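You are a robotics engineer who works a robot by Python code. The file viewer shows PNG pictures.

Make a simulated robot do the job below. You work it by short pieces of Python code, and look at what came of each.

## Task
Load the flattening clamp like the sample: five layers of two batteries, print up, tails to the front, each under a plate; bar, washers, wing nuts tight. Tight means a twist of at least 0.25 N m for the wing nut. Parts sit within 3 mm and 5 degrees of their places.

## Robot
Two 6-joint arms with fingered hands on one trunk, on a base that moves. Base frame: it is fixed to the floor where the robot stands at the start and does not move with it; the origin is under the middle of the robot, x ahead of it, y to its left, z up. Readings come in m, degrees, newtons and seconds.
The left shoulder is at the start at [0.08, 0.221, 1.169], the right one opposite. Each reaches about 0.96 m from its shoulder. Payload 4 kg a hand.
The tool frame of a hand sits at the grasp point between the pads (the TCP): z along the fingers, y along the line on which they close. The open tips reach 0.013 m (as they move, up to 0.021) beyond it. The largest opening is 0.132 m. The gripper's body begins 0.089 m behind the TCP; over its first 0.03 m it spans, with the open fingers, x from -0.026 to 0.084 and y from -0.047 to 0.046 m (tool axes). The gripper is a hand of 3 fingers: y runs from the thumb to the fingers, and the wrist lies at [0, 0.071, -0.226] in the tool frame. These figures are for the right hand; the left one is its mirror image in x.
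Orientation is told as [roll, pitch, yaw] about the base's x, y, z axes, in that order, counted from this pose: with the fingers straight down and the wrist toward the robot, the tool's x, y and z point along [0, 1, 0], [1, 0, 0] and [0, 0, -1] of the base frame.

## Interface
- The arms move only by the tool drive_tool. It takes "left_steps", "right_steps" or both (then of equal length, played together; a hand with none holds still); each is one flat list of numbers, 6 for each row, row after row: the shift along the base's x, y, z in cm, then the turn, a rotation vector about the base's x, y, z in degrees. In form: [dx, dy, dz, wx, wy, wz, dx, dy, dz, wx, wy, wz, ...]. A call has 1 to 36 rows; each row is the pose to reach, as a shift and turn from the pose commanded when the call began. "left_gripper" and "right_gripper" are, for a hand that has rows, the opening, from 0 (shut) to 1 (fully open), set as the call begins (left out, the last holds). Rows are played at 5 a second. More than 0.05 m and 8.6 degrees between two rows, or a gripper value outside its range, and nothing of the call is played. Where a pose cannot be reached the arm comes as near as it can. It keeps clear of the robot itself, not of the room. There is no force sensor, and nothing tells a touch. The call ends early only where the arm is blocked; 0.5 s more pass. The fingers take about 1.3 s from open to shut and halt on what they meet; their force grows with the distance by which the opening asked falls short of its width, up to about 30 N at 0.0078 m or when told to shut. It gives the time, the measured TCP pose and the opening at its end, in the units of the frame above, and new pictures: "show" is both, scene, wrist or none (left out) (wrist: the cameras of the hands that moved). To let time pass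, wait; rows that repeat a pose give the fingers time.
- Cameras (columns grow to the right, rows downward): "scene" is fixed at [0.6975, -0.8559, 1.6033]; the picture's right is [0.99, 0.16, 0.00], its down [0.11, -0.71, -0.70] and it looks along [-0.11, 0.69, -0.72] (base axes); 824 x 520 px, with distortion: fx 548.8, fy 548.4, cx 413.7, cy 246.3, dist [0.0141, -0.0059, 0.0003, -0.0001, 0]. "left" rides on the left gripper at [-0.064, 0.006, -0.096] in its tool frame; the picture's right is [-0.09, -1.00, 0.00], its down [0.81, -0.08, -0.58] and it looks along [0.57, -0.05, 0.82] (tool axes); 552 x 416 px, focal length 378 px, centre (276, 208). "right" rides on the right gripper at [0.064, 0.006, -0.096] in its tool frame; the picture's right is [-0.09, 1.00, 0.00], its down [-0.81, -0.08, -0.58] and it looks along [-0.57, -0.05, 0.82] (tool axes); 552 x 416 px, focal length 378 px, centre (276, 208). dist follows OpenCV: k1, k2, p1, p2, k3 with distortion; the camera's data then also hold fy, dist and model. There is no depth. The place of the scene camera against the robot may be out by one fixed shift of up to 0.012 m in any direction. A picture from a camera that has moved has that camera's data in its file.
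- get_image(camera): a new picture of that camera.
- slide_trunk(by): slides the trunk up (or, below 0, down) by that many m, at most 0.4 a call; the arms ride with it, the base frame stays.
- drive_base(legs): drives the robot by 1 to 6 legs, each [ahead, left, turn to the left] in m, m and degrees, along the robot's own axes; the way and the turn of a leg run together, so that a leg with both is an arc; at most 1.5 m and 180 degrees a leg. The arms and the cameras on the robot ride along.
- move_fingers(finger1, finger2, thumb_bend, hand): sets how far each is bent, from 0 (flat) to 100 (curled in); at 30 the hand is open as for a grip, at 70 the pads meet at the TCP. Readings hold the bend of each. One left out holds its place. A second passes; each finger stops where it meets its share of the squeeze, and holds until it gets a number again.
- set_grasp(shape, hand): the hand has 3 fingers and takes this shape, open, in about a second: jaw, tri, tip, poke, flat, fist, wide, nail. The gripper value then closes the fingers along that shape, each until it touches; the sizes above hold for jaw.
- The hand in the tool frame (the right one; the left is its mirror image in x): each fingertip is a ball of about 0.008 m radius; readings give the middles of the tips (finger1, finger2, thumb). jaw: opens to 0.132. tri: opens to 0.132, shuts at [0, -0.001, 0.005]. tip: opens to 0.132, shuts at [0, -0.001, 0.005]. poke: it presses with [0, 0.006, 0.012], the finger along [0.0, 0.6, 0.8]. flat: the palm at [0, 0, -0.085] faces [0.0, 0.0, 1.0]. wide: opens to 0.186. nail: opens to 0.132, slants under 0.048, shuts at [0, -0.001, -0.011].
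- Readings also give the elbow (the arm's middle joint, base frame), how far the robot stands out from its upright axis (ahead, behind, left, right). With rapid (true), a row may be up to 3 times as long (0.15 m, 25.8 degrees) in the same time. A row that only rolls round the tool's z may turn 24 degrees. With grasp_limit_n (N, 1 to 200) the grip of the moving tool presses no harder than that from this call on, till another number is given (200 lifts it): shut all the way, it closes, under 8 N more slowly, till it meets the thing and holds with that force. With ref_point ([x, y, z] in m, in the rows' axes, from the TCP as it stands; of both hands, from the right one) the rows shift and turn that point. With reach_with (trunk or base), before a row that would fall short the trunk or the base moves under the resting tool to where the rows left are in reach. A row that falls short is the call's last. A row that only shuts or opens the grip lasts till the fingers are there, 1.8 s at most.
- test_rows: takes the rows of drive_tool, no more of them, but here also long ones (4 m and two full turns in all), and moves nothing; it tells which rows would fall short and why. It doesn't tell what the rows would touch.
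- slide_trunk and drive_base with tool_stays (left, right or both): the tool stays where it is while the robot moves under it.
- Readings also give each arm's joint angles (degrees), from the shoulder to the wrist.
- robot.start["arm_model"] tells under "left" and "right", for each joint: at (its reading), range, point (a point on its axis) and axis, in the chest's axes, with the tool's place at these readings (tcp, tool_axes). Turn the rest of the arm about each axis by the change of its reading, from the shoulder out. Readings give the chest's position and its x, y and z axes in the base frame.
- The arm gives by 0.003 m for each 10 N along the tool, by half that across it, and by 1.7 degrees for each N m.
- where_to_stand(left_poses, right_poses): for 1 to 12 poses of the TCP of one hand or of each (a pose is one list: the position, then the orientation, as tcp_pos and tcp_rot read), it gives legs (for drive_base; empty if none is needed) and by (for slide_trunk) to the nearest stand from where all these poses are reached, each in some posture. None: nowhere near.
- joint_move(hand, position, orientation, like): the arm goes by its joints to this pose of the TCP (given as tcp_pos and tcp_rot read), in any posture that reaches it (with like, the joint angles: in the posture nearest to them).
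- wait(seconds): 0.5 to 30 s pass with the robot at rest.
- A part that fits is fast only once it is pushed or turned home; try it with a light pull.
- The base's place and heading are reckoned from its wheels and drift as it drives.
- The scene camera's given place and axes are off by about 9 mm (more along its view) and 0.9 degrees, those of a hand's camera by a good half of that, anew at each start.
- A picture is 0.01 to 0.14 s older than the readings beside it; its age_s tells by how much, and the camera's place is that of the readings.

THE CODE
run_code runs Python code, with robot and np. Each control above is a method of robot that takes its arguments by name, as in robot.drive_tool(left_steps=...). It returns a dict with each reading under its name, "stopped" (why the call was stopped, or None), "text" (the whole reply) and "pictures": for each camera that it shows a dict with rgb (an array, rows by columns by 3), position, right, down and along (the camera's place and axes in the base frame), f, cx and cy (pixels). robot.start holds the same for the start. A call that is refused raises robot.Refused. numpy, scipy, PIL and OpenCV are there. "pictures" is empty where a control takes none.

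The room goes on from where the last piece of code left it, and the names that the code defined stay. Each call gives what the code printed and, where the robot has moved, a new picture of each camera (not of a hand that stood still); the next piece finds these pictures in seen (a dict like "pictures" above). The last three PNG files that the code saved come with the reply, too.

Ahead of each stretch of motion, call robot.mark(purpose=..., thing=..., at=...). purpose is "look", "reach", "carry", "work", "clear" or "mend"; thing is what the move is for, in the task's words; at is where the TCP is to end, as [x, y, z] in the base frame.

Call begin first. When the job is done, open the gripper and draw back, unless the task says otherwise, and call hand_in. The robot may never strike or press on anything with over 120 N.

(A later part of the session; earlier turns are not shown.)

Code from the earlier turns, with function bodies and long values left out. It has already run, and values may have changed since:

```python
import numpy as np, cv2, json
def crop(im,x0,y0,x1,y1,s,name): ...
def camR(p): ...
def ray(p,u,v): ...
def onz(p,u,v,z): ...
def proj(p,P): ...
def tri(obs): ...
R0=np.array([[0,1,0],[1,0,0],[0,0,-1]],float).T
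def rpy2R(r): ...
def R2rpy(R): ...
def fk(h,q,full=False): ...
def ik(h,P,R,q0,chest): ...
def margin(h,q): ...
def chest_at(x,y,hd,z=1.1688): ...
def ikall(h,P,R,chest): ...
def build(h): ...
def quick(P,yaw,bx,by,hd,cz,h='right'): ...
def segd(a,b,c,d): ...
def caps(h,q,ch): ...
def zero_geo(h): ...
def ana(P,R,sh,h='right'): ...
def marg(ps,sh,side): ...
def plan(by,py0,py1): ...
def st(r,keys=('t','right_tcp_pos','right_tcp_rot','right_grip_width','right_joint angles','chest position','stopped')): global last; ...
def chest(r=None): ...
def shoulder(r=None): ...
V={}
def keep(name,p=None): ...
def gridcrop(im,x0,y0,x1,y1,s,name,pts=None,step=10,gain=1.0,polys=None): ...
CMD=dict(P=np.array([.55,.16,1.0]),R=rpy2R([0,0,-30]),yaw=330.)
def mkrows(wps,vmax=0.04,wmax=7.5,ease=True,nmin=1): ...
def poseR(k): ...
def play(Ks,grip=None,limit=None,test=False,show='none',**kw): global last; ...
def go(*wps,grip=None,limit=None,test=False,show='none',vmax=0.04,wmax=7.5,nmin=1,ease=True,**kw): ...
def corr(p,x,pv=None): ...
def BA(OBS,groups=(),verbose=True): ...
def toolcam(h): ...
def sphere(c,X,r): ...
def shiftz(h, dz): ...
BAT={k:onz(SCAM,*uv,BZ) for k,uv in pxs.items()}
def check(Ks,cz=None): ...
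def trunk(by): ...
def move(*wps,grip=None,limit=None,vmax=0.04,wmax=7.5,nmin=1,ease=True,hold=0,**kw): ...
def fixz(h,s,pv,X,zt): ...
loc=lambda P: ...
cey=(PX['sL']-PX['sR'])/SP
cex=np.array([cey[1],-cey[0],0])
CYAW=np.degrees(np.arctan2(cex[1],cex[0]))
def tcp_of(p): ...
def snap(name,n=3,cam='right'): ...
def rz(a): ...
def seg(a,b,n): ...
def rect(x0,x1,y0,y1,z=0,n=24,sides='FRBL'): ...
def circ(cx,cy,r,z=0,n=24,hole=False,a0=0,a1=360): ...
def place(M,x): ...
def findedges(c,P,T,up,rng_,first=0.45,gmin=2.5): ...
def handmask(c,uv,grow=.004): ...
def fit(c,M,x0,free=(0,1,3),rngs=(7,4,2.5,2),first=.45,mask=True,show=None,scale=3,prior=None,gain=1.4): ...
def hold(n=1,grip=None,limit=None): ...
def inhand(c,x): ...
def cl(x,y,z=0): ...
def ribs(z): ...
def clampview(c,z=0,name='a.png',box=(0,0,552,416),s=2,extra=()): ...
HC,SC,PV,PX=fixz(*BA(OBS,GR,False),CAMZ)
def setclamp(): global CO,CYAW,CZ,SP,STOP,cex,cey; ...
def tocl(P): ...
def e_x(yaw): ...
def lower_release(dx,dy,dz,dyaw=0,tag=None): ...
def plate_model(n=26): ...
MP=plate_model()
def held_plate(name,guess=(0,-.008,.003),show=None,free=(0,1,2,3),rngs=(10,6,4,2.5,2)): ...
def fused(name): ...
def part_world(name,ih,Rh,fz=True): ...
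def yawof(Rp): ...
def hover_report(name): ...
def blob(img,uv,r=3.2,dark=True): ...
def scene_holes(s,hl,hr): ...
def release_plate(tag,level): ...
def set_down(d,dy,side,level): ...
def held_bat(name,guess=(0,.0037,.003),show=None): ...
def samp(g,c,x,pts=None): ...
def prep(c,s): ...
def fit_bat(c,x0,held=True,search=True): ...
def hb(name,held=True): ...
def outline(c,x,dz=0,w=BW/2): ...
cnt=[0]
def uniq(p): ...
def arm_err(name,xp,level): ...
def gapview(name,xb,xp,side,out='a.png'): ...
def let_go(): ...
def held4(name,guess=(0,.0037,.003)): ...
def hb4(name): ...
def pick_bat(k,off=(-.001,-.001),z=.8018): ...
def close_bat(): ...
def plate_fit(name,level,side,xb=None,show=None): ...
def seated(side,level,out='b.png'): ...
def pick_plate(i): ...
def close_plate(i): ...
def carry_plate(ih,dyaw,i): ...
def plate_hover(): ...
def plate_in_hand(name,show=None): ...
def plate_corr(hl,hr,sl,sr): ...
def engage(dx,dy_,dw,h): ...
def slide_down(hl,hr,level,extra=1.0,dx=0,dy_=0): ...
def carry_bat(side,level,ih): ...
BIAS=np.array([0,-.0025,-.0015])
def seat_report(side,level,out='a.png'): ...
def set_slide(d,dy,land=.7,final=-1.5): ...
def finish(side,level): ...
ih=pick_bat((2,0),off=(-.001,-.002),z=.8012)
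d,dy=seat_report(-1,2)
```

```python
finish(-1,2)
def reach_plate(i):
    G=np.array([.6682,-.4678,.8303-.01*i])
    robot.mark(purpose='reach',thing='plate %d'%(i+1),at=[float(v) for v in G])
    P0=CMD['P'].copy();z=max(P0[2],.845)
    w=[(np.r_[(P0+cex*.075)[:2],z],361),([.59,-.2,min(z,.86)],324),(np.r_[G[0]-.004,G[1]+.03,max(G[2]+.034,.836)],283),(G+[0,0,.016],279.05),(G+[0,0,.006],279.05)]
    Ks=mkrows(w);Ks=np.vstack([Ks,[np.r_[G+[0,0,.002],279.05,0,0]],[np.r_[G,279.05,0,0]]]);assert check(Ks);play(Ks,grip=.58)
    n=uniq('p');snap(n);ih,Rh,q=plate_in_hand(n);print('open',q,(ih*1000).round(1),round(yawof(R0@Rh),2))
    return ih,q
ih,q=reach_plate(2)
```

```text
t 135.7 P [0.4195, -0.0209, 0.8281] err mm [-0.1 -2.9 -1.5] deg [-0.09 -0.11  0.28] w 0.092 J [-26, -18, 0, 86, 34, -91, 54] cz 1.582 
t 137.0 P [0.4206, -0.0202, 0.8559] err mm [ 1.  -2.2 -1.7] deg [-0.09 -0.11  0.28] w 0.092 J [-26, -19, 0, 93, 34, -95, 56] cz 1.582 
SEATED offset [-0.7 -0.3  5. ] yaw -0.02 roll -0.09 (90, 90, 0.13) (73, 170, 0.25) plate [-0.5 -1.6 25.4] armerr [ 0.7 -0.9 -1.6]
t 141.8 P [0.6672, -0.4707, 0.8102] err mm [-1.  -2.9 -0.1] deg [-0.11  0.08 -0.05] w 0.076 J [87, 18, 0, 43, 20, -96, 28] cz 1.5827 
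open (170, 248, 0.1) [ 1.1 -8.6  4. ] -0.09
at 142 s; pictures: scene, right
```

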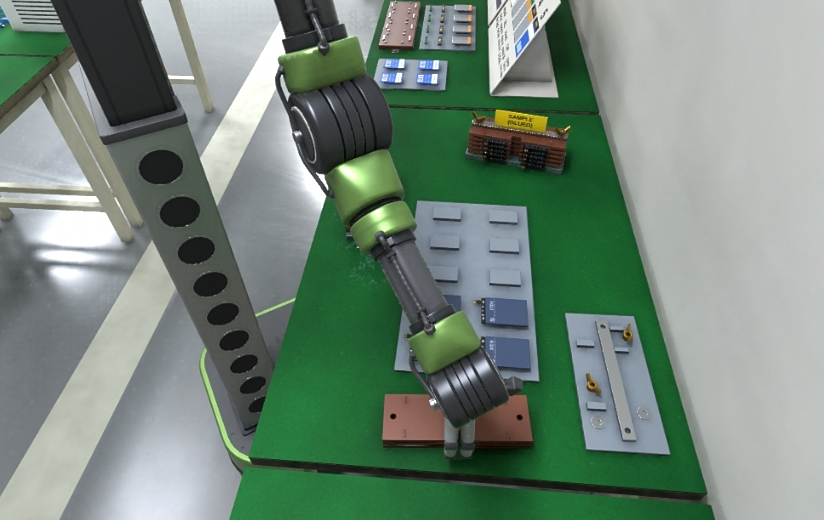

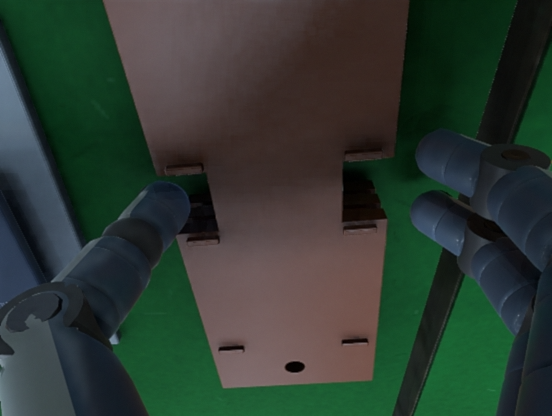

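```python
def close_plate(i,ih):
    R=rpy2R([0,0,CMD['yaw']]);e=(ih-np.array([0,-.008,.003]))*[.8,.5,.8];e[np.abs(e)<.0005]=0
    T=CMD['P']+R@e
    r=play(np.array([np.r_[T,CMD['yaw'],0,0]]*5),grip=0,limit=15)
    n=uniq('p');snap(n);ih,Rh,q=plate_in_hand(n);dyaw=yawof(R0@Rh);print('shut',q,(ih*1000).round(1),round(dyaw,2),[f[1] for f in r['right_fingertips']])
    assert .052<r['right_grip_width']<.061 and q[0]>90
    return ih,dyaw
ih,dyaw=close_plate(2,ih)
carry_plate(ih,dyaw,2);print(last['right_fingertips'])
hl,hr,sl,sr=plate_hover()
```

```text
t 143.5 P [0.6691, -0.4705, 0.8086] err mm [ 0.  -2.8 -0.9] deg [-0.11  0.08 -0.05] w 0.0551 J [87, 18, 0, 43, 21, -95, 28] cz 1.5827 
shut (128, 248, 0.1) [-0.  -8.3  2.8] 0.18 [0.0363, 0.0363, -0.0361]
t 148.6 P [0.4249, 0.0311, 0.8935] err mm [-2.4 -2.8 -0.6] deg [-0.2  -0.02  0.01] w 0.0549 J [-30, -14, 0, 95, 36, -100, 64] cz 1.5813 
[[0.0118, 0.0363, 0.0047], [-0.0127, 0.0363, 0.0055], [0.0006, -0.0361, 0.0047]]
holes L [-4.4  0.3 96.1] R [-2.4  0.3 97.4] pitch 0.01 (129, 248, 0.23) [ 0.6 -8.2  3.1]
holes L [-4.  -0.2 95.9] R [-2.1 -0.1 97.3] pitch 0.02 (129, 248, 0.23) [ 0.6 -8.2  3.1]
scene hole [372.15 138.35] [-4.2  0.8 95.9]
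scene hole [360.15 194.56] [-1.8  0.5 97.3]
at 149 s; pictures: scene, right, a.png
```

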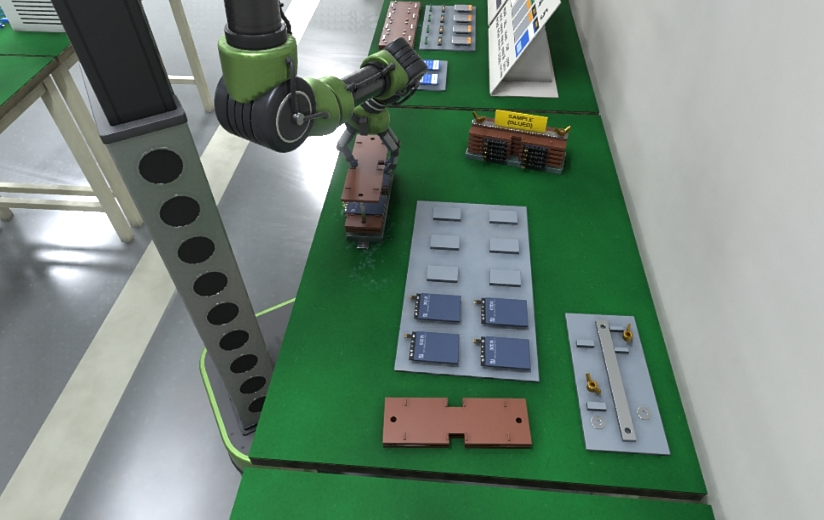

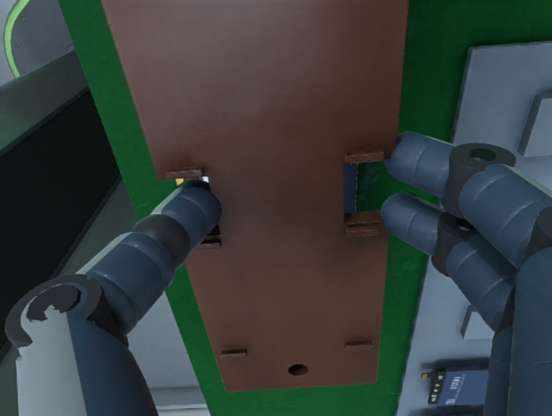

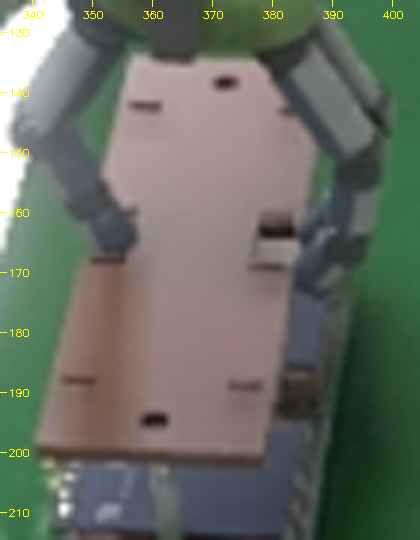

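```python
def plate_adjust(hl,hr,sl,sr):
    dx,dy_,dw=plate_corr(hl,hr,sl,sr);e=np.array(last['right_tcp_pos'])-CMD['P']-[0,-.0026,-.0008]
    h=(hl[2]+hr[2])/2
    T=CMD['P']+cex*dx+cey*dy_+e*.5*np.array([1,1,0])-[0,0,max(.002,(h-92.3)/1e3)]
    move((T,CMD['yaw']+dw),nmin=2);return plate_hover()
hl,hr,sl,sr=plate_adjust(hl,hr,sl,sr)
dx,dy_,dw=plate_corr(hl,hr,sl,sr);print(dx,dy_,dw)
if abs(dx)<.0016 and abs(dy_)<.0016 and abs(dw)<.5:
    hl,hr=engage(dx*.7,dy_*.7,dw,(hl[2]+hr[2])/2)
```

```text
t 149.4 P [0.4277, 0.0314, 0.8889] err mm [-1.4 -2.5 -0.9] deg [-0.11  0.09  0.16] w 0.0549 J [-29, -14, 0, 94, 36, -99, 63] cz 1.5813 
holes L [-0.6 -0.7 91.8] R [-0.3 -0.7 93.1] pitch -0.07 (131, 248, 0.25) [ 0.5 -8.2  3.1]
holes L [-0.2 -0.6 91.6] R [-0.1 -0.6 92.8] pitch -0.1 (131, 248, 0.25) [ 0.5 -8.2  3.1]
scene hole [373.79 140.26] [-0.7 -0.1 91.6]
scene hole [361.02 196.33] [-0.4  0.5 92.8]
0.00041286886398277746 0.0004180400643693608 -0.05755202696184216
t 151.1 P [0.4289, 0.0314, 0.8702] err mm [-0.5 -2.8 -2. ] deg [-0.11  0.09  0.22] w 0.0549 J [-29, -13, 0, 90, 35, -97, 61] cz 1.5813 
holes L [ 8.2  0.6 79.5] R [ 1.7  0.7 80.1] pitch -1.5 (87, 248, 0.12) [ 0.2 -5.4 -4.2]
holes L [ 7.7 -0.2 80. ] R [ 1.4 -0.1 80.3] pitch -1.54 (87, 248, 0.12) [ 0.2 -5.4 -4.2]
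at 151 s; pictures: scene, right, a.png
```

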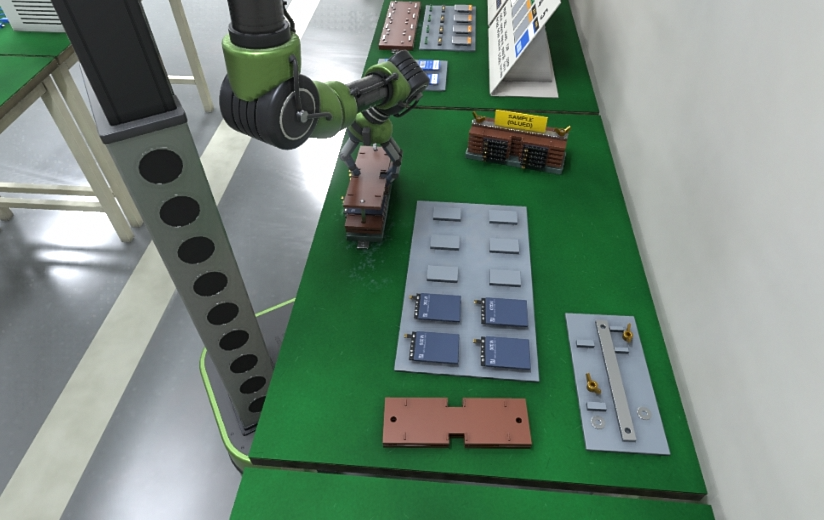

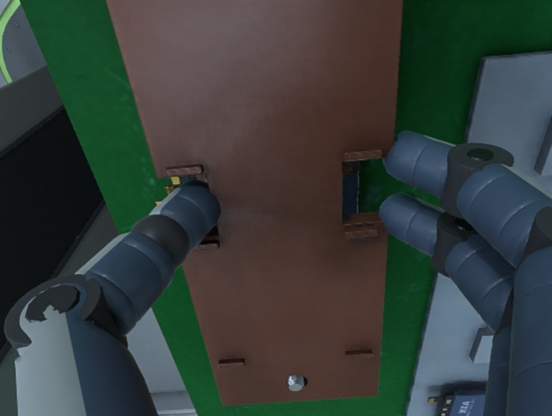

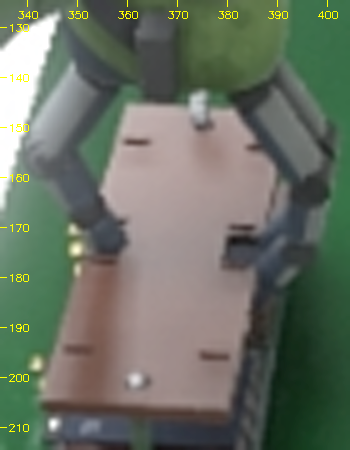

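```python
def plate_in_hand(name,show=None):
    c=corr(V[name],HC);P,R=tcp_of(V[name]);best=None;yw=R2rpy(R)[2]
    for gx,ro in [(g,0) for g in(-.006,-.003,0,.003)]+[(0,r_) for r_ in(-6,-4,-2,2,4)]:
        rv=rz(yw)@[ro,0,0]
        x,q=fit(c,MP,[*(P+R@[gx,-.008,.0025]),yw,rv[0],rv[1]],free=(0,1,2,3),rngs=(12,6,3))
        x,q=fit(c,MP,x,free=(0,1,2,3,4,5),rngs=(3,2))
        if best is None or q[0]-q[2]*30>best[1][0]-best[1][2]*30: best=(x,q)
    x,q=fit(c,MP,best[0],free=(0,1,2,3,4,5),rngs=(2,),show=show,scale=2)
    return inhand(name,x),R.T@place(MP[:1],x)[2],q
hl,hr=hover_report(uniq('p'));c=corr(V['p%d'%cnt[0]],HC)
gridcrop(c['rgb'],265,360,330,410,10,'a.png',gain=1.4);print(last['right_fingertips'])
```

```text
holes L [ 2.   1.  65.2] R [ 1.4  1.5 79.6] pitch -0.42 (120, 248, 0.25) [ 0.8 -8.6  3.2]
holes L [ 1.6  0.2 65.7] R [ 1.1  0.7 79.8] pitch -0.46 (120, 248, 0.25) [ 0.8 -8.6  3.2]
[[0.0127, 0.0347, 0.0053], [-0.0123, 0.0348, 0.0054], [0.0006, -0.0361, 0.0047]]
at 151 s; pictures: a.png
```

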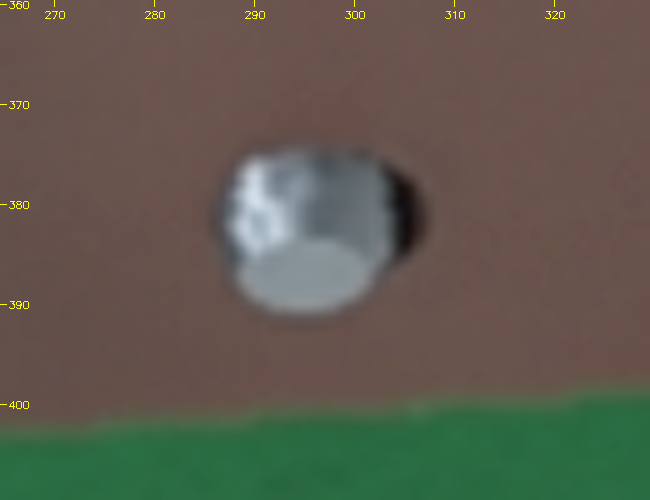

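```python
T=CMD['P']-cex*.0011-cey*.0006
tv=cex[:2]*3.8
Ks=np.array([np.r_[T-[0,0,z],CMD['yaw'],tv*f] for z,f in((0,0),(.001,.35),(.003,.7),(.006,1))])
assert check(Ks);play(Ks)
hl,hr=hover_report(uniq('p'));c=corr(V['p%d'%cnt[0]],HC)
gridcrop(c['rgb'],265,350,330,416,8,'a.png',gain=1.4);print(last['right_fingertips'])
```

```text
t 152.4 P [0.429, 0.0307, 0.8647] err mm [ 0.7 -2.8 -1.5] deg [-0.19 -0.16  0.21] w 0.0548 J [-27, -15, 0, 91, 36, -94, 57] cz 1.5813 
holes L [ 0.2  0.  68.2] R [ 1.1 -0.  67.5] pitch -0.3 (112, 248, 0.14) [ 1.4 -8.5  3.3]
holes L [ 0.6 -0.1 68. ] R [ 1.2 -0.1 67.3] pitch -0.31 (112, 248, 0.14) [ 1.4 -8.5  3.3]
[[0.0127, 0.0347, 0.0053], [-0.0123, 0.0348, 0.0054], [0.0006, -0.0361, 0.0047]]
at 152 s; pictures: scene, right, a.png
```

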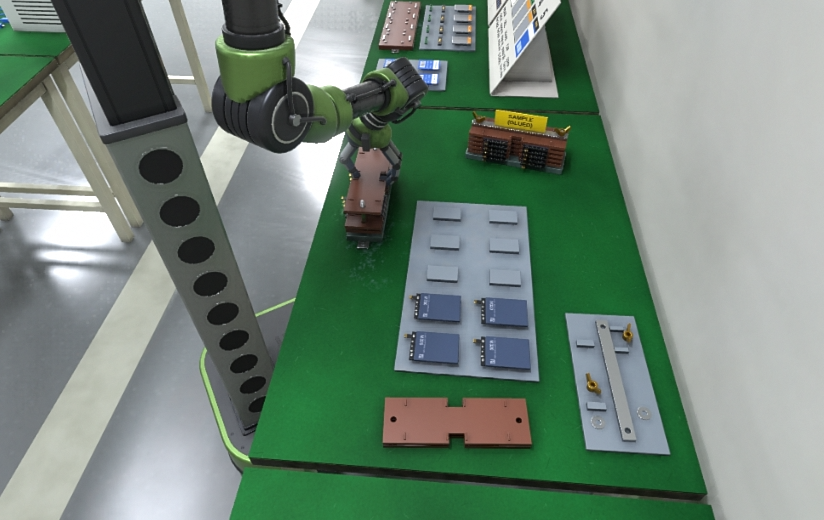

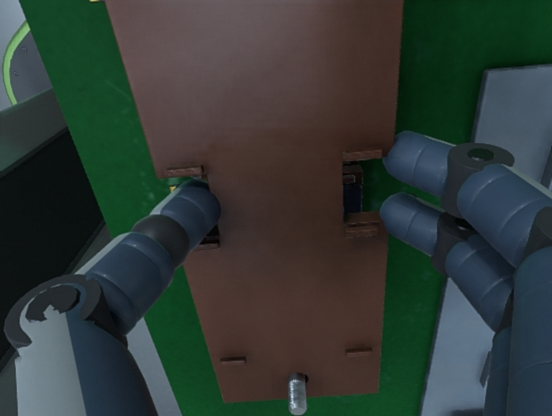

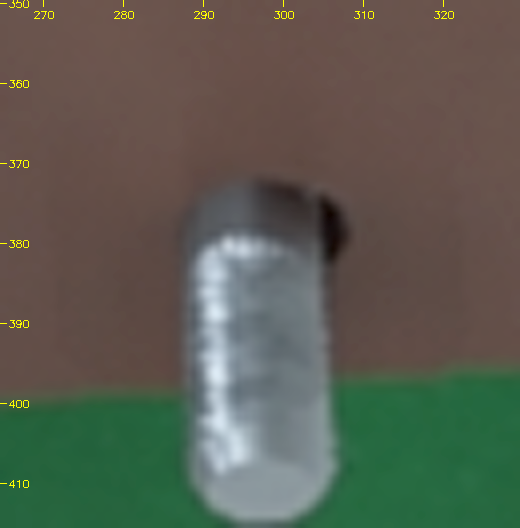

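```python
def slide_down(hl,hr,level,extra=1.0,dx=0,dy_=0):
    h=((hl[2]+hr[2])/2-12.35*level-extra)/1e3;T=CMD['P']+cex*dx+cey*dy_
    n=max(1,int(np.ceil((h-.008)/.009)));zs=np.r_[np.linspace(0,h-.008,n+1)[1:],h-.004,h-.0015,h] if h>.012 else np.array([h*.5,h*.85,h])
    play(np.array([np.r_[T-[0,0,z],CMD['yaw'],CMD.get('tilt',[0,0])] for z in zs]))
    return hover_report(uniq('p'))
hl,hr=slide_down(hl,hr,3,1.0,-.0007,0)
assert abs(hl[2]-38)<3.5 and abs(hr[2]-38)<3.5
x=release_plate(uniq('q'),3)
```

```text
t 153.8 P [0.4276, 0.03, 0.8365] err mm [-0.  -3.5 -0.1] deg [-0.1  -0.06  0.31] w 0.0548 J [-27, -13, 0, 84, 36, -90, 54] cz 1.5813 
holes L [-0.   1.1 39.8] R [ 0.6  1.1 39.8] pitch -0.55 (102, 248, 0.21) [ 3.6 -8.5  3.3]
holes L [-0.4  1.2 39.7] R [ 0.3  1.2 39.5] pitch -0.56 (102, 248, 0.21) [ 3.6 -8.5  3.3]
t 154.9 P [0.4275, 0.0304, 0.8363] err mm [-0.1 -3.1 -0.3] deg [-0.1  -0.06  0.31] w 0.0724 J [-27, -13, 0, 84, 36, -90, 54] cz 1.5813 
t 156.1 P [0.4285, 0.031, 0.8638] err mm [ 0.9 -2.5 -0.8] deg [-0.08 -0.31  0.22] w 0.0724 J [-29, -13, 0, 89, 35, -96, 60] cz 1.5813 
plate [-0.6 -0.6 36.8] [ 5.13 -0.13  0.03] (151, 248, 0.25)
at 156 s; pictures: scene, right
```

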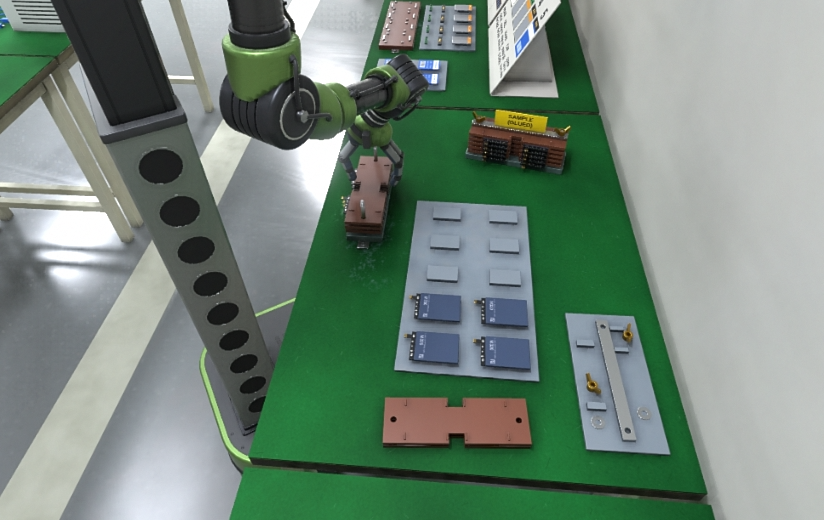

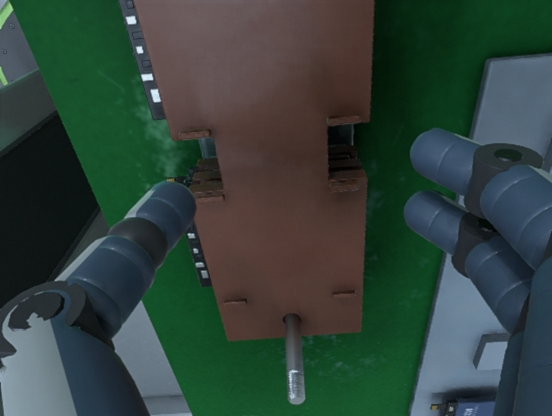

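```python
def pick_bat(k,off=(-.001,-.002),z=.8012):
    if k[1]==1: z+=.002
    x=BAT[k];G=np.r_[x[:2]+off,z]-e_x(4.4)*.0028+[0,.0025,0]
    robot.mark(purpose='reach',thing='next battery',at=[float(v) for v in G])
    P0=CMD['P'];a=P0+cex*.085;a[2]=max(P0[2],.832)
    d=G-a;d[2]=0;L=np.linalg.norm(d);u=d/L
    a[:2]+=(u*.01)[:2]
    w=[(a,364.4),(np.r_[(a+d*.4)[:2],min(a[2],.843)],364.4),(np.r_[(G-u*.012)[:2],.826],364.4),(G+[0,0,.012],364.4),(G,364.4)]
    r=move(*w,grip=0.71)
    n=uniq('g');snap(n);x,q,ih=held4(n);print('open',x[:4],q,(ih*1000).round(1))
    assert q[0]>50 and abs(ih[0])<.004 and abs(ih[1]-.0035)<.0035 and .001<ih[2]<.0056,'look first'
    return close_bat()
def carry_bat(side,level,ih):
    zl=.0123*level
    T=cl(0,side*.0471+.0003,zl+.005+.0095)-rpy2R([0,0,CYAW])@ih-BIAS
    robot.mark(purpose='carry',thing='battery',at=[float(v) for v in T-[0,0,.009]])
    P0=CMD['P'].copy()
    a=T+cex*.105;a[2]=max(T[2]+.006,.832);b=T+cex*.025;b[2]=T[2]+.005
    d=a-P0;d[2]=0;L=np.linalg.norm(d)
    w=[(P0+[0,0,.012],364.4),(P0+d/L*.02+[0,0,.025],364.4)]
    if L>.16: w.append((np.r_[(P0+d*.6)[:2],min(.843,a[2])],364.4))
    w+=([(a,364.6)] if L>.05 else [])+[(b,360+CYAW),(T,360+CYAW)]
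    return move(*w)
ih=pick_bat((3,1),z=.8006)
r=carry_bat(1,3,ih)
d,dy=seat_report(1,3)
```

```text
t 159.6 P [0.7311, -0.2421, 0.7994] err mm [-0.6 -4.6 -3.2] deg [ 0.01 -0.1   0.  ] w 0.0935 J [41, 14, 0, 46, -4, -100, -6] cz 1.5822 
open [ 0.7331 -0.2397  0.7964  4.3788] (76, 90, 0.12) [2.  2.7 3.7]
t 161.2 P [0.7313, -0.2423, 0.7993] err mm [-0.4 -4.8 -3.3] deg [ 0.01 -0.1   0.  ] w 0.0787 J [41, 14, 0, 46, -4, -100, -6] cz 1.5822 
shut (75, 90, 0.12) [3.2 8.2 2.7] [0.053, 0.0518, -0.0438]
t 164.8 P [0.4043, 0.0732, 0.8491] err mm [-2.6 -3.4 -1.3] deg [-0.22  0.18 -0.02] w 0.0785 J [-36, -7, 0, 81, 37, -90, 64] cz 1.5811 
plate [-1.3 -1.2 38.1] (129, 182, 0.16) | battery (83, 90, 0.15) [2.5 7.7 3.4] | offset [-2.1 -1.8  9.5] (print fit [-1.9 -1.2 10.7] roll 0.9) yaw -0.34 armerr [-1.7 -4.1 -0.7]
at 165 s; pictures: scene, right, a.png
```

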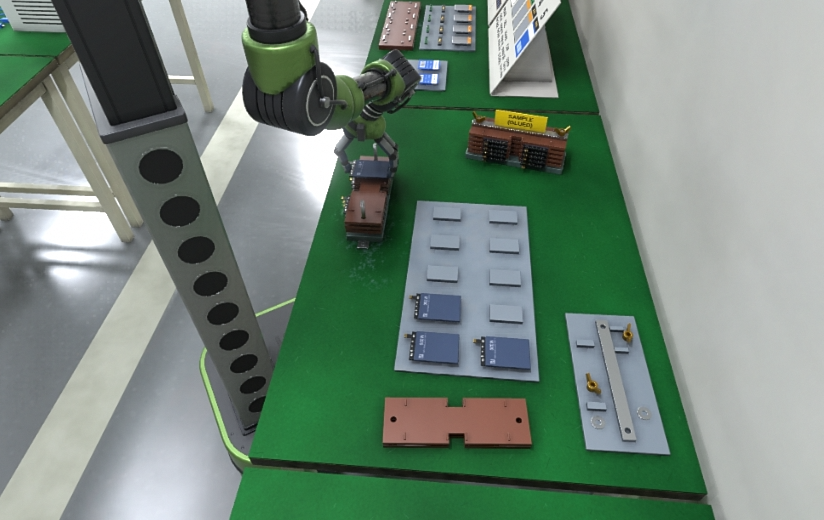

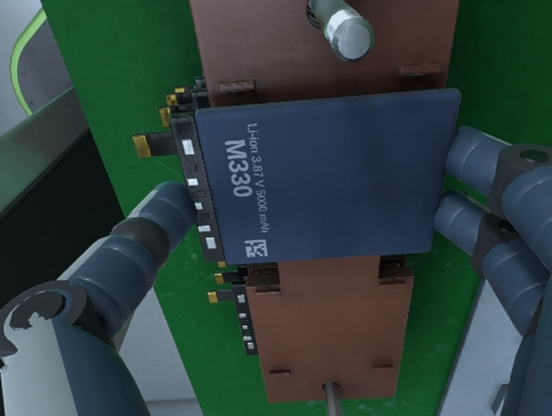

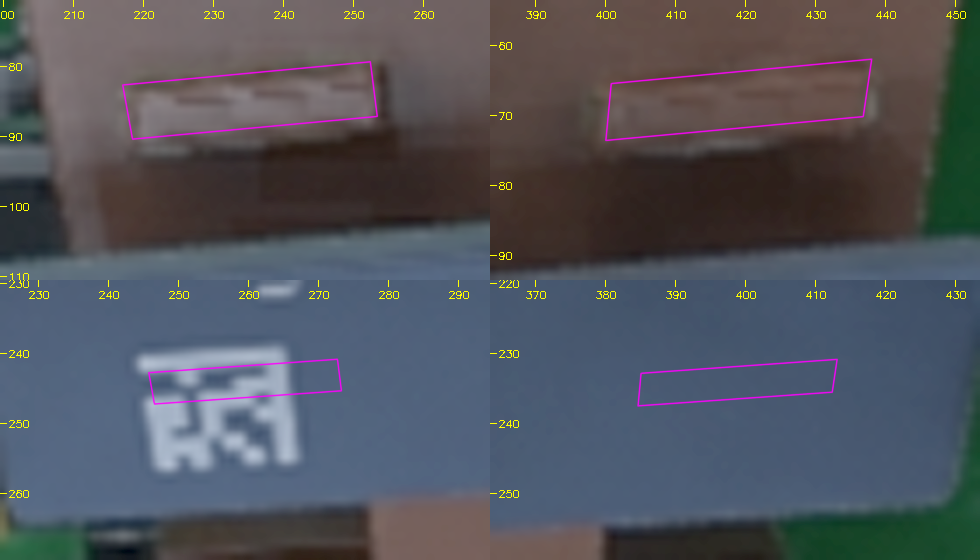

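```python
set_slide(d,dy,land=.4,final=-1.7)
d,dy=seat_report(1,3)
```

```text
t 166.2 P [0.408, 0.0735, 0.8401] err mm [ 0.2 -2.1 -0.2] deg [-0.22  0.18 -0.36] w 0.0785 J [-35, -6, 0, 78, 37, -89, 63] cz 1.5811 
plate [-0.7  1.2 36.8] (107, 190, 0.29) | battery (76, 90, 0.15) [2.5 7.7 3.4] | offset [ 0.4 -1.2  0.1] (print fit [ 0.5 -0.6  1.2] roll 0.8) yaw -0.28 armerr [ 0.  -2.3 -0. ]
at 166 s; pictures: scene, right, a.png
```

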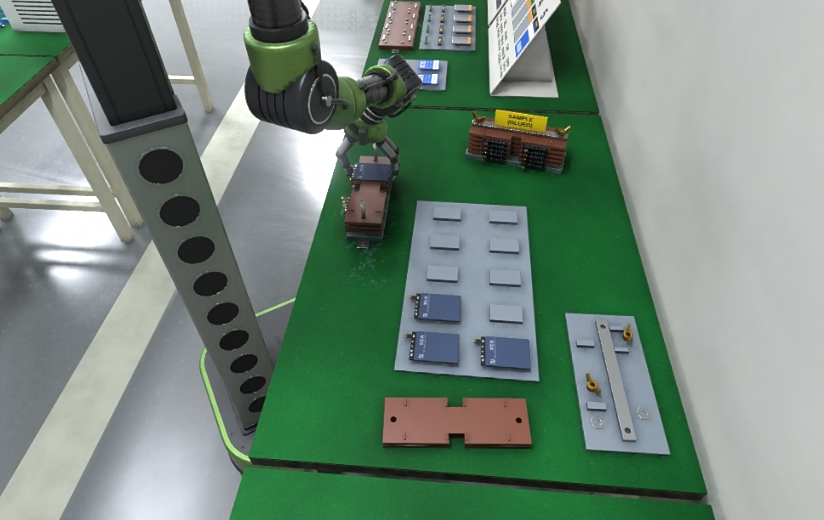

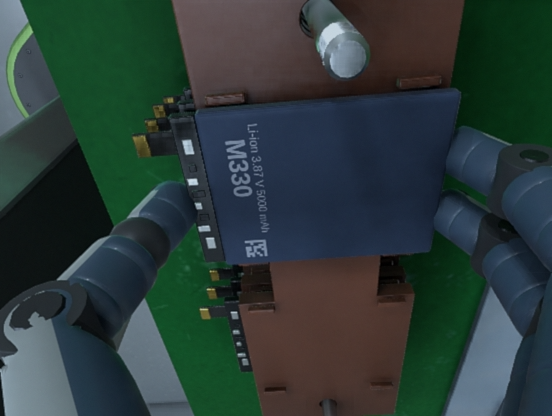

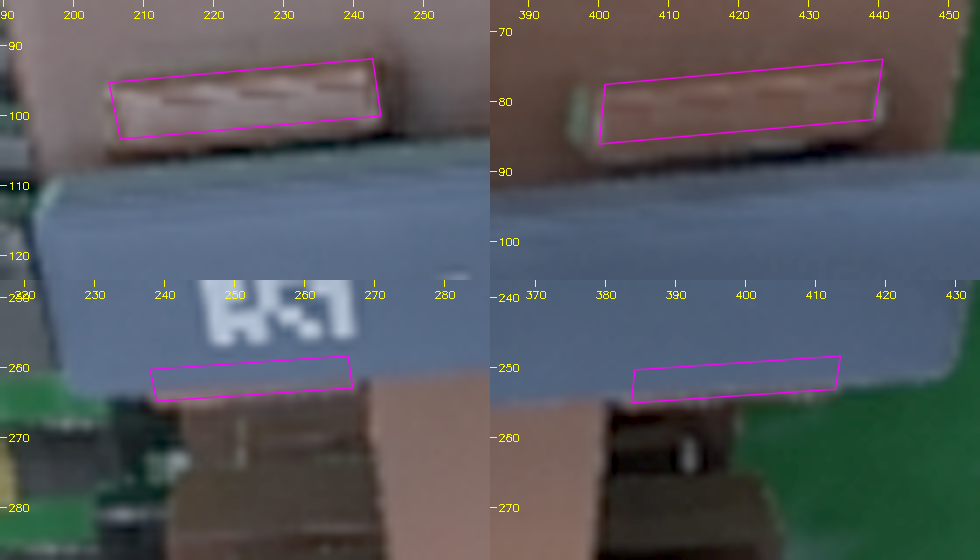

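```python
finish(1,3)
ih=pick_bat((3,0),off=(-.0015,-.001),z=.8012)
r=carry_bat(-1,3,ih)
d,dy=seat_report(-1,3)
```

```text
t 167.4 P [0.4082, 0.0735, 0.84] err mm [ 0.4 -2.1 -0.3] deg [-0.22  0.18 -0.36] w 0.0939 J [-35, -6, 0, 78, 37, -89, 63] cz 1.5811 
t 168.7 P [0.407, 0.0724, 0.8644] err mm [-0.8 -3.2 -3.9] deg [-0.12  0.19  0.14] w 0.0936 J [-35, -8, 0, 85, 37, -93, 65] cz 1.5811 
SEATED offset [ 1.5 -0.3  4. ] yaw -0.51 roll 0.07 (86, 90, 0.11) (135, 188, 0.22) plate [-0.7 -0.8 39.1] armerr [ 0.4 -3.7 -3.6]
t 172.7 P [0.6112, -0.2461, 0.7992] err mm [ 1.8 -0.6 -2. ] deg [-0.08 -0.31 -0.2 ] w 0.0927 J [43, -7, 0, 71, -5, -104, -8] cz 1.5825 
open [ 0.6119 -0.2473  0.7978  4.4841] (83, 90, 0.12) [-0.5  1.5  2.7]
t 174.3 P [0.6116, -0.2467, 0.7999] err mm [ 2.2 -1.2 -1.3] deg [-0.08 -0.31 -0.1 ] w 0.0791 J [43, -7, 0, 72, -5, -104, -8] cz 1.5825 
shut (77, 90, 0.14) [-1.8  4.8  3.5] [0.0498, 0.05, -0.0468]
t 177.4 P [0.4207, -0.0144, 0.849] err mm [ 2.5 -2.4 -2.1] deg [-0.29 -0.13 -0.22] w 0.0791 J [-26, -18, 0, 90, 34, -94, 56] cz 1.5826 
plate [-0.1 -0.5 36.4] (67, 161, 0.42) | battery (79, 90, 0.23) [-2.2  4.6  3.8] | offset [ 2.5 -0.6  9.6] (print fit [ 2.7  0.2 10.3] roll -0.3) yaw -0.16 armerr [ 2.7 -2.7 -1.1]
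at 177 s; pictures: scene, right, a.png
```

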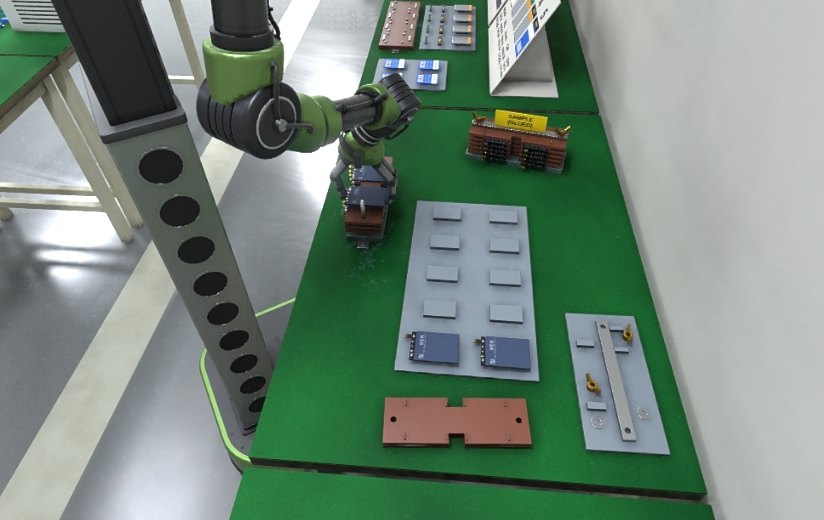

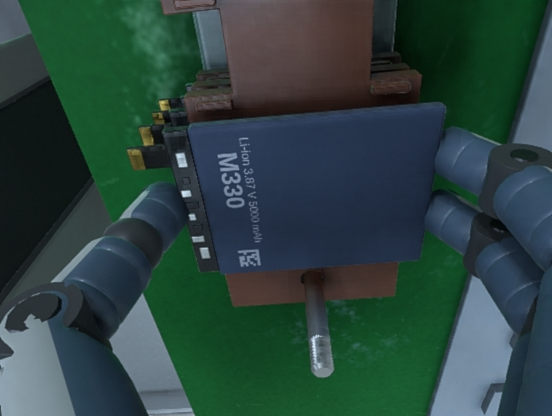

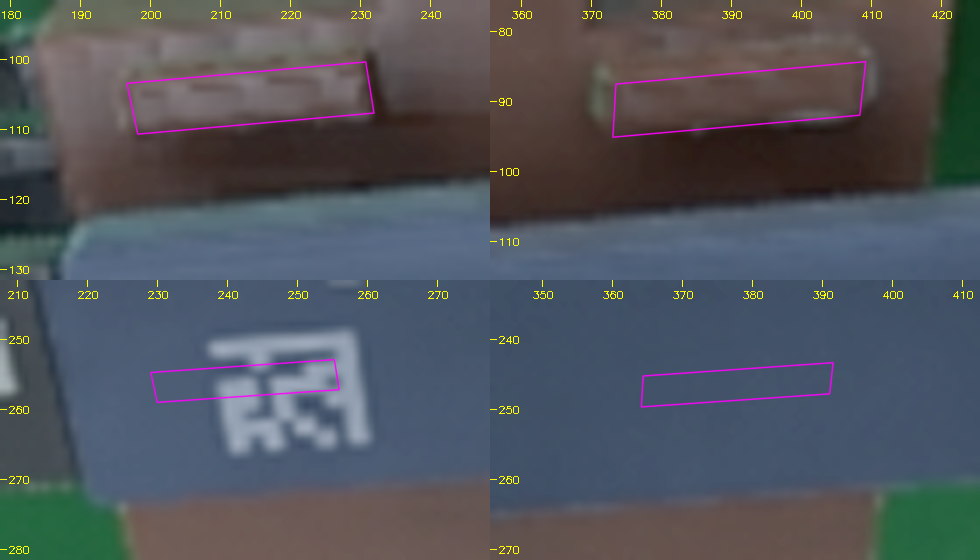

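```python
set_slide(d+[.3,0,-.3],dy,land=.4,final=-1.8)
d,dy=seat_report(-1,3)
```

```text
t 178.8 P [0.4181, -0.0146, 0.8393] err mm [ 0.7 -1.2 -1.8] deg [-0.19 -0.12 -0.37] w 0.0791 J [-27, -18, 0, 88, 34, -92, 56] cz 1.5826 
plate [-1.4 -0.6 36.6] (72, 170, 0.37) | battery (80, 90, 0.15) [-1.2  4.6  3.3] | offset [-0.   0.4  0.4] (print fit [-0.  -0.2  0.2] roll 0.8) yaw 0.02 armerr [ 1.  -1.5 -0.7]
at 179 s; pictures: scene, right, a.png
```

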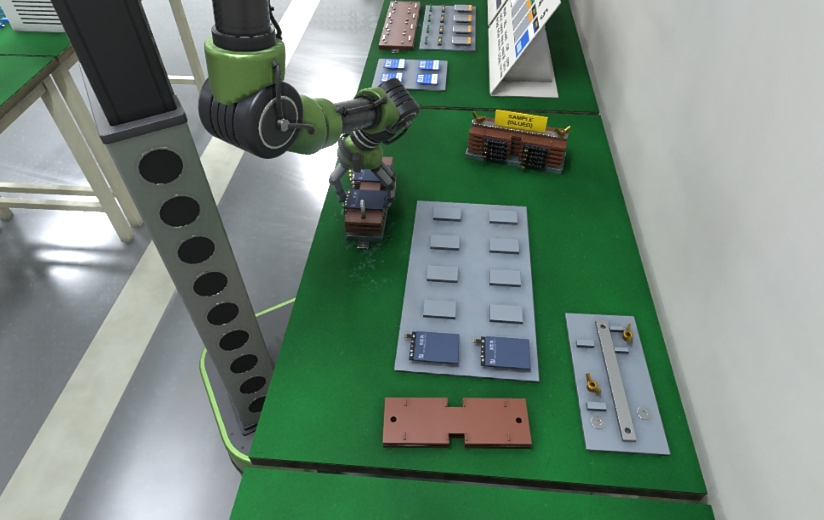

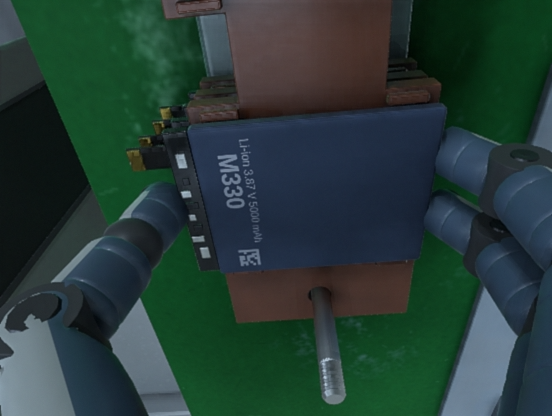

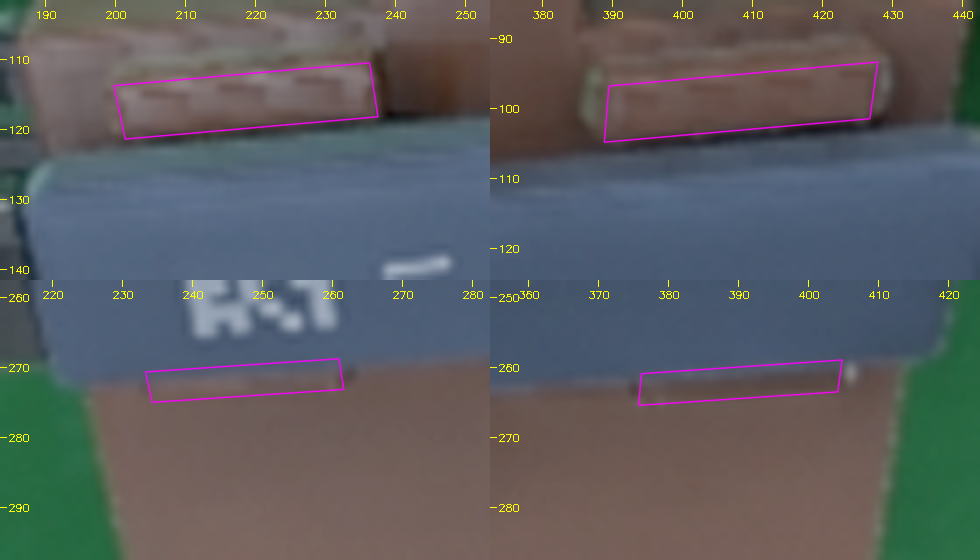

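```python
finish(-1,3)
ih,q=reach_plate(3)
assert q[0]>110 and abs(ih[0])<.003 and abs(ih[1]+.008)<.0035 and .001<ih[2]<.0055
ih,dyaw=close_plate(3,ih)
carry_plate(ih,dyaw+.35,3);print(last['right_fingertips'])
hl,hr,sl,sr=plate_hover()
```

```text
t 180.1 P [0.4177, -0.016, 0.8401] err mm [ 0.3 -2.6 -1. ] deg [-0.19 -0.12 -0.37] w 0.094 J [-27, -18, 0, 88, 34, -93, 56] cz 1.5826 
t 181.6 P [0.4183, -0.0177, 0.8671] err mm [ 0.9 -4.3 -2. ] deg [-0.19 -0.12 -0.47] w 0.094 J [-27, -20, 0, 95, 34, -96, 58] cz 1.5826 
SEATED offset [-0.   0.7  4.7] yaw -0.42 roll 0.12 (89, 90, 0.11) (67, 165, 0.34) plate [-1.2 -0.4 35.6] armerr [ 1.1 -3.8 -1.8]
t 186.5 P [0.6676, -0.4716, 0.7981] err mm [-0.6 -3.8 -2.2] deg [-0.03  0.2   0.15] w 0.0764 J [87, 20, 0, 37, 20, -92, 27] cz 1.5837 
open (167, 248, 0.09) [ 0.8 -8.1  2.8] -0.24
t 188.6 P [0.6685, -0.4697, 0.7979] err mm [-0.3 -2.  -2.4] deg [-0.13  0.18  0.15] w 0.0553 J [87, 20, 0, 37, 20, -92, 27] cz 1.5837 
shut (128, 248, 0.09) [ 0.3 -7.8  2.1] -0.22 [0.036, 0.0366, -0.0351]
t 193.6 P [0.4268, 0.0313, 0.8913] err mm [-0.  -2.2 -2.1] deg [-0.02  0.2   0.06] w 0.0549 J [-29, -14, 0, 95, 36, -100, 63] cz 1.5827 
[[0.0118, 0.036, 0.0047], [-0.0112, 0.0366, 0.0049], [0.0005, -0.0351, 0.0047]]
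holes L [-0.7  0.4 96.2] R [ 1.3  0.4 96. ] pitch -0.28 (129, 248, 0.28) [ 0.8 -7.6  2.5]
holes L [-0.8  0.  95.6] R [ 1.   0.  95.4] pitch -0.27 (129, 248, 0.28) [ 0.8 -7.6  2.5]
scene hole [373.37 138.49] [-1.5  0.9 95.6]
scene hole [361.46 195.05] [ 0.6  1.4 95.4]
at 194 s; pictures: scene, right, a.png
```

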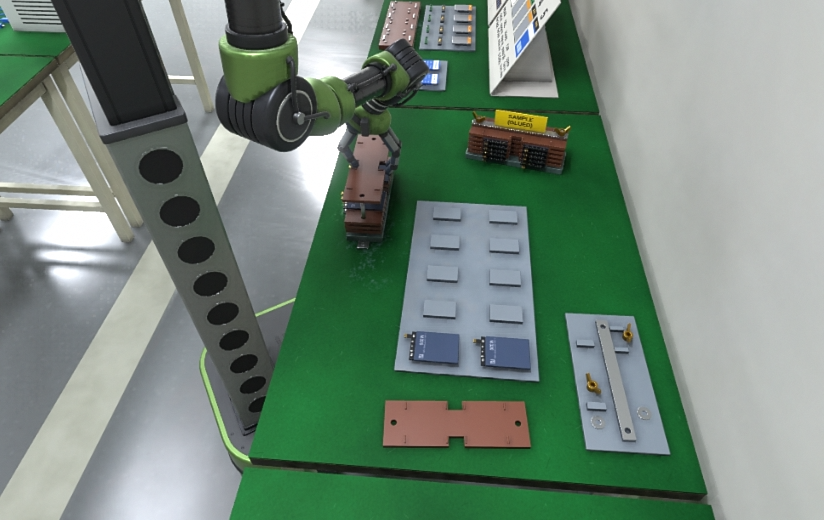

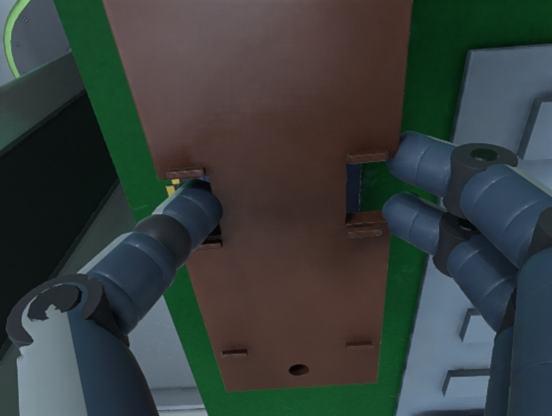

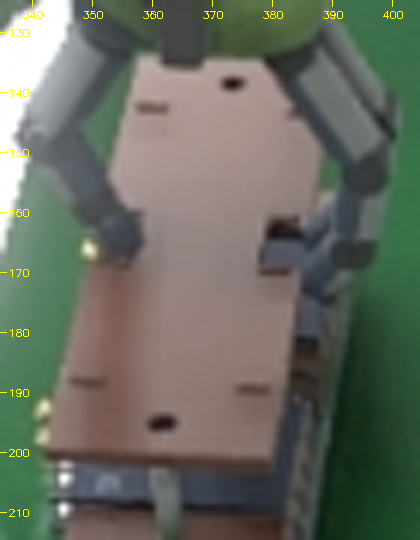

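```python
dx,dy_,dw=plate_corr(hl,hr,sl,sr);print(dx,dy_,dw)
hl,hr=engage(0,dy_*.7,dw,(hl[2]+hr[2])/2)
```

```text
0.0002822442933954565 -0.00043599101011887974 -0.5743135366834586
t 195.5 P [0.4262, 0.0305, 0.87] err mm [-0.7 -2.7 -2.4] deg [-0.11  0.09  0.24] w 0.0549 J [-29, -13, 0, 91, 35, -97, 61] cz 1.5827 
holes L [-1.8 -1.6 74.9] R [-1.6 -1.5 75.1] pitch -0.3 (124, 248, 0.29) [ 0.7 -7.6  2.4]
holes L [-1.4 -1.3 74.2] R [-1.1 -1.3 74.4] pitch -0.24 (124, 248, 0.29) [ 0.7 -7.6  2.4]
at 195 s; pictures: scene, right, a.png
```

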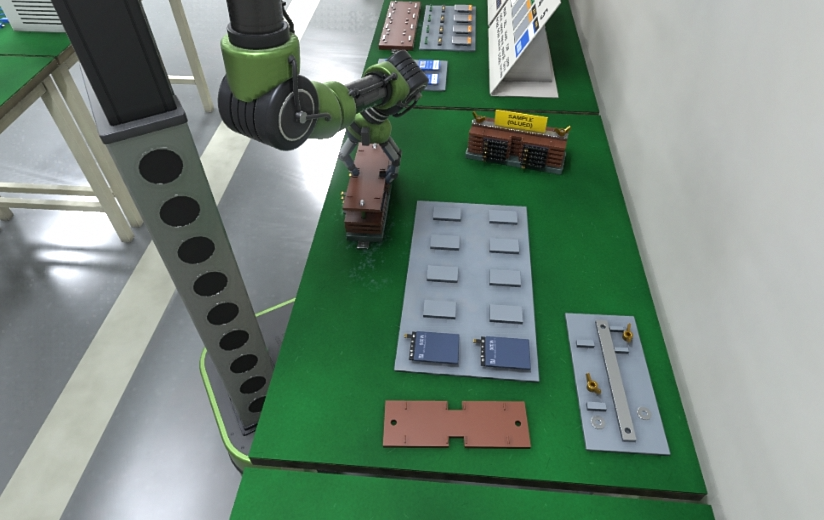

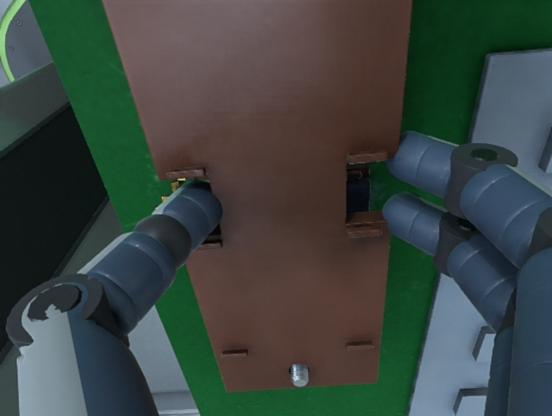

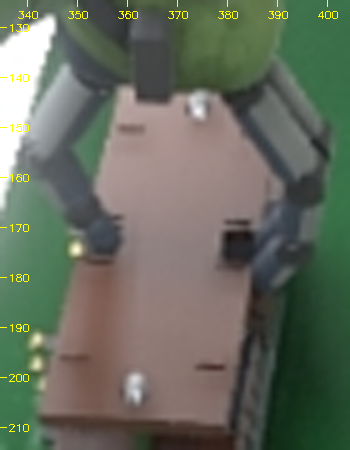

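```python
hl,hr=slide_down(hl,hr,4,.6,.0004,.0004)
assert abs(hl[2]-50)<3.5 and abs(hr[2]-50)<3.5
x=release_plate(uniq('q'),4)
assert abs(tocl(x)[2]-49)<2 and abs(x[4])<.6 and abs(x[5])<.8
ih=pick_bat((4,1),off=(-.002,-.001),z=.8014)
r=carry_bat(1,4,ih)
d,dy=seat_report(1,4)
```

```text
t 197.0 P [0.428, 0.031, 0.8469] err mm [ 0.8 -2.7 -1.2] deg [-0.12  0.19  0.24] w 0.0549 J [-29, -12, 0, 85, 35, -94, 59] cz 1.5827 
holes L [ 0.8 -0.9 49.9] R [ 1.3 -0.8 51.6] pitch -0.2 (116, 248, 0.29) [ 0.7 -7.7  2.5]
holes L [ 0.8 -0.8 49.8] R [ 1.2 -0.8 51.4] pitch -0.23 (116, 248, 0.29) [ 0.7 -7.7  2.5]
t 198.1 P [0.4281, 0.0311, 0.8473] err mm [ 0.9 -2.6 -0.8] deg [-0.12  0.19  0.24] w 0.0716 J [-29, -12, 0, 85, 35, -94, 59] cz 1.5827 
t 199.4 P [0.427, 0.0301, 0.874] err mm [-0.2 -3.6 -2.1] deg [-0.11  0.09  0.24] w 0.0717 J [-29, -13, 0, 91, 36, -97, 62] cz 1.5827 
plate [ 0.5 -0.2 48.9] [ 5.24 -0.03 -0.14] (150, 248, 0.24)
t 203.0 P [0.7388, -0.3269, 0.8008] err mm [ 1.6 -2.4 -2.6] deg [ 0.11 -0.19 -0.1 ] w 0.0931 J [53, 18, 0, 40, -11, -97, -15] cz 1.5829 
open [ 0.74   -0.3263  0.7984  4.4216] (77, 90, 0.14) [0.7 3.4 3.7]
t 204.9 P [0.7391, -0.3268, 0.8006] err mm [ 1.9 -2.3 -2.8] deg [ 0.11 -0.19 -0.1 ] w 0.079 J [52, 18, 0, 40, -11, -97, -15] cz 1.5829 
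shut (80, 90, 0.14) [-0.1  3.8  4.3] [0.0483, 0.0487, -0.0476]
t 209.3 P [0.4104, 0.0778, 0.8618] err mm [-0.6 -2.4 -2.5] deg [-0.22  0.18 -0.22] w 0.0788 J [-35, -7, 0, 83, 37, -93, 65] cz 1.5823 
plate [ 0.8  0.4 49.5] (131, 182, 0.18) | battery (82, 90, 0.18) [-0.2  3.9  4.7] | offset [-0.4 -0.8  9.2] (print fit [-0.2  0.2 10.5] roll 0.5) yaw -0.26 armerr [-0.7 -3.5 -1.4]
at 209 s; pictures: scene, right, a.png
```

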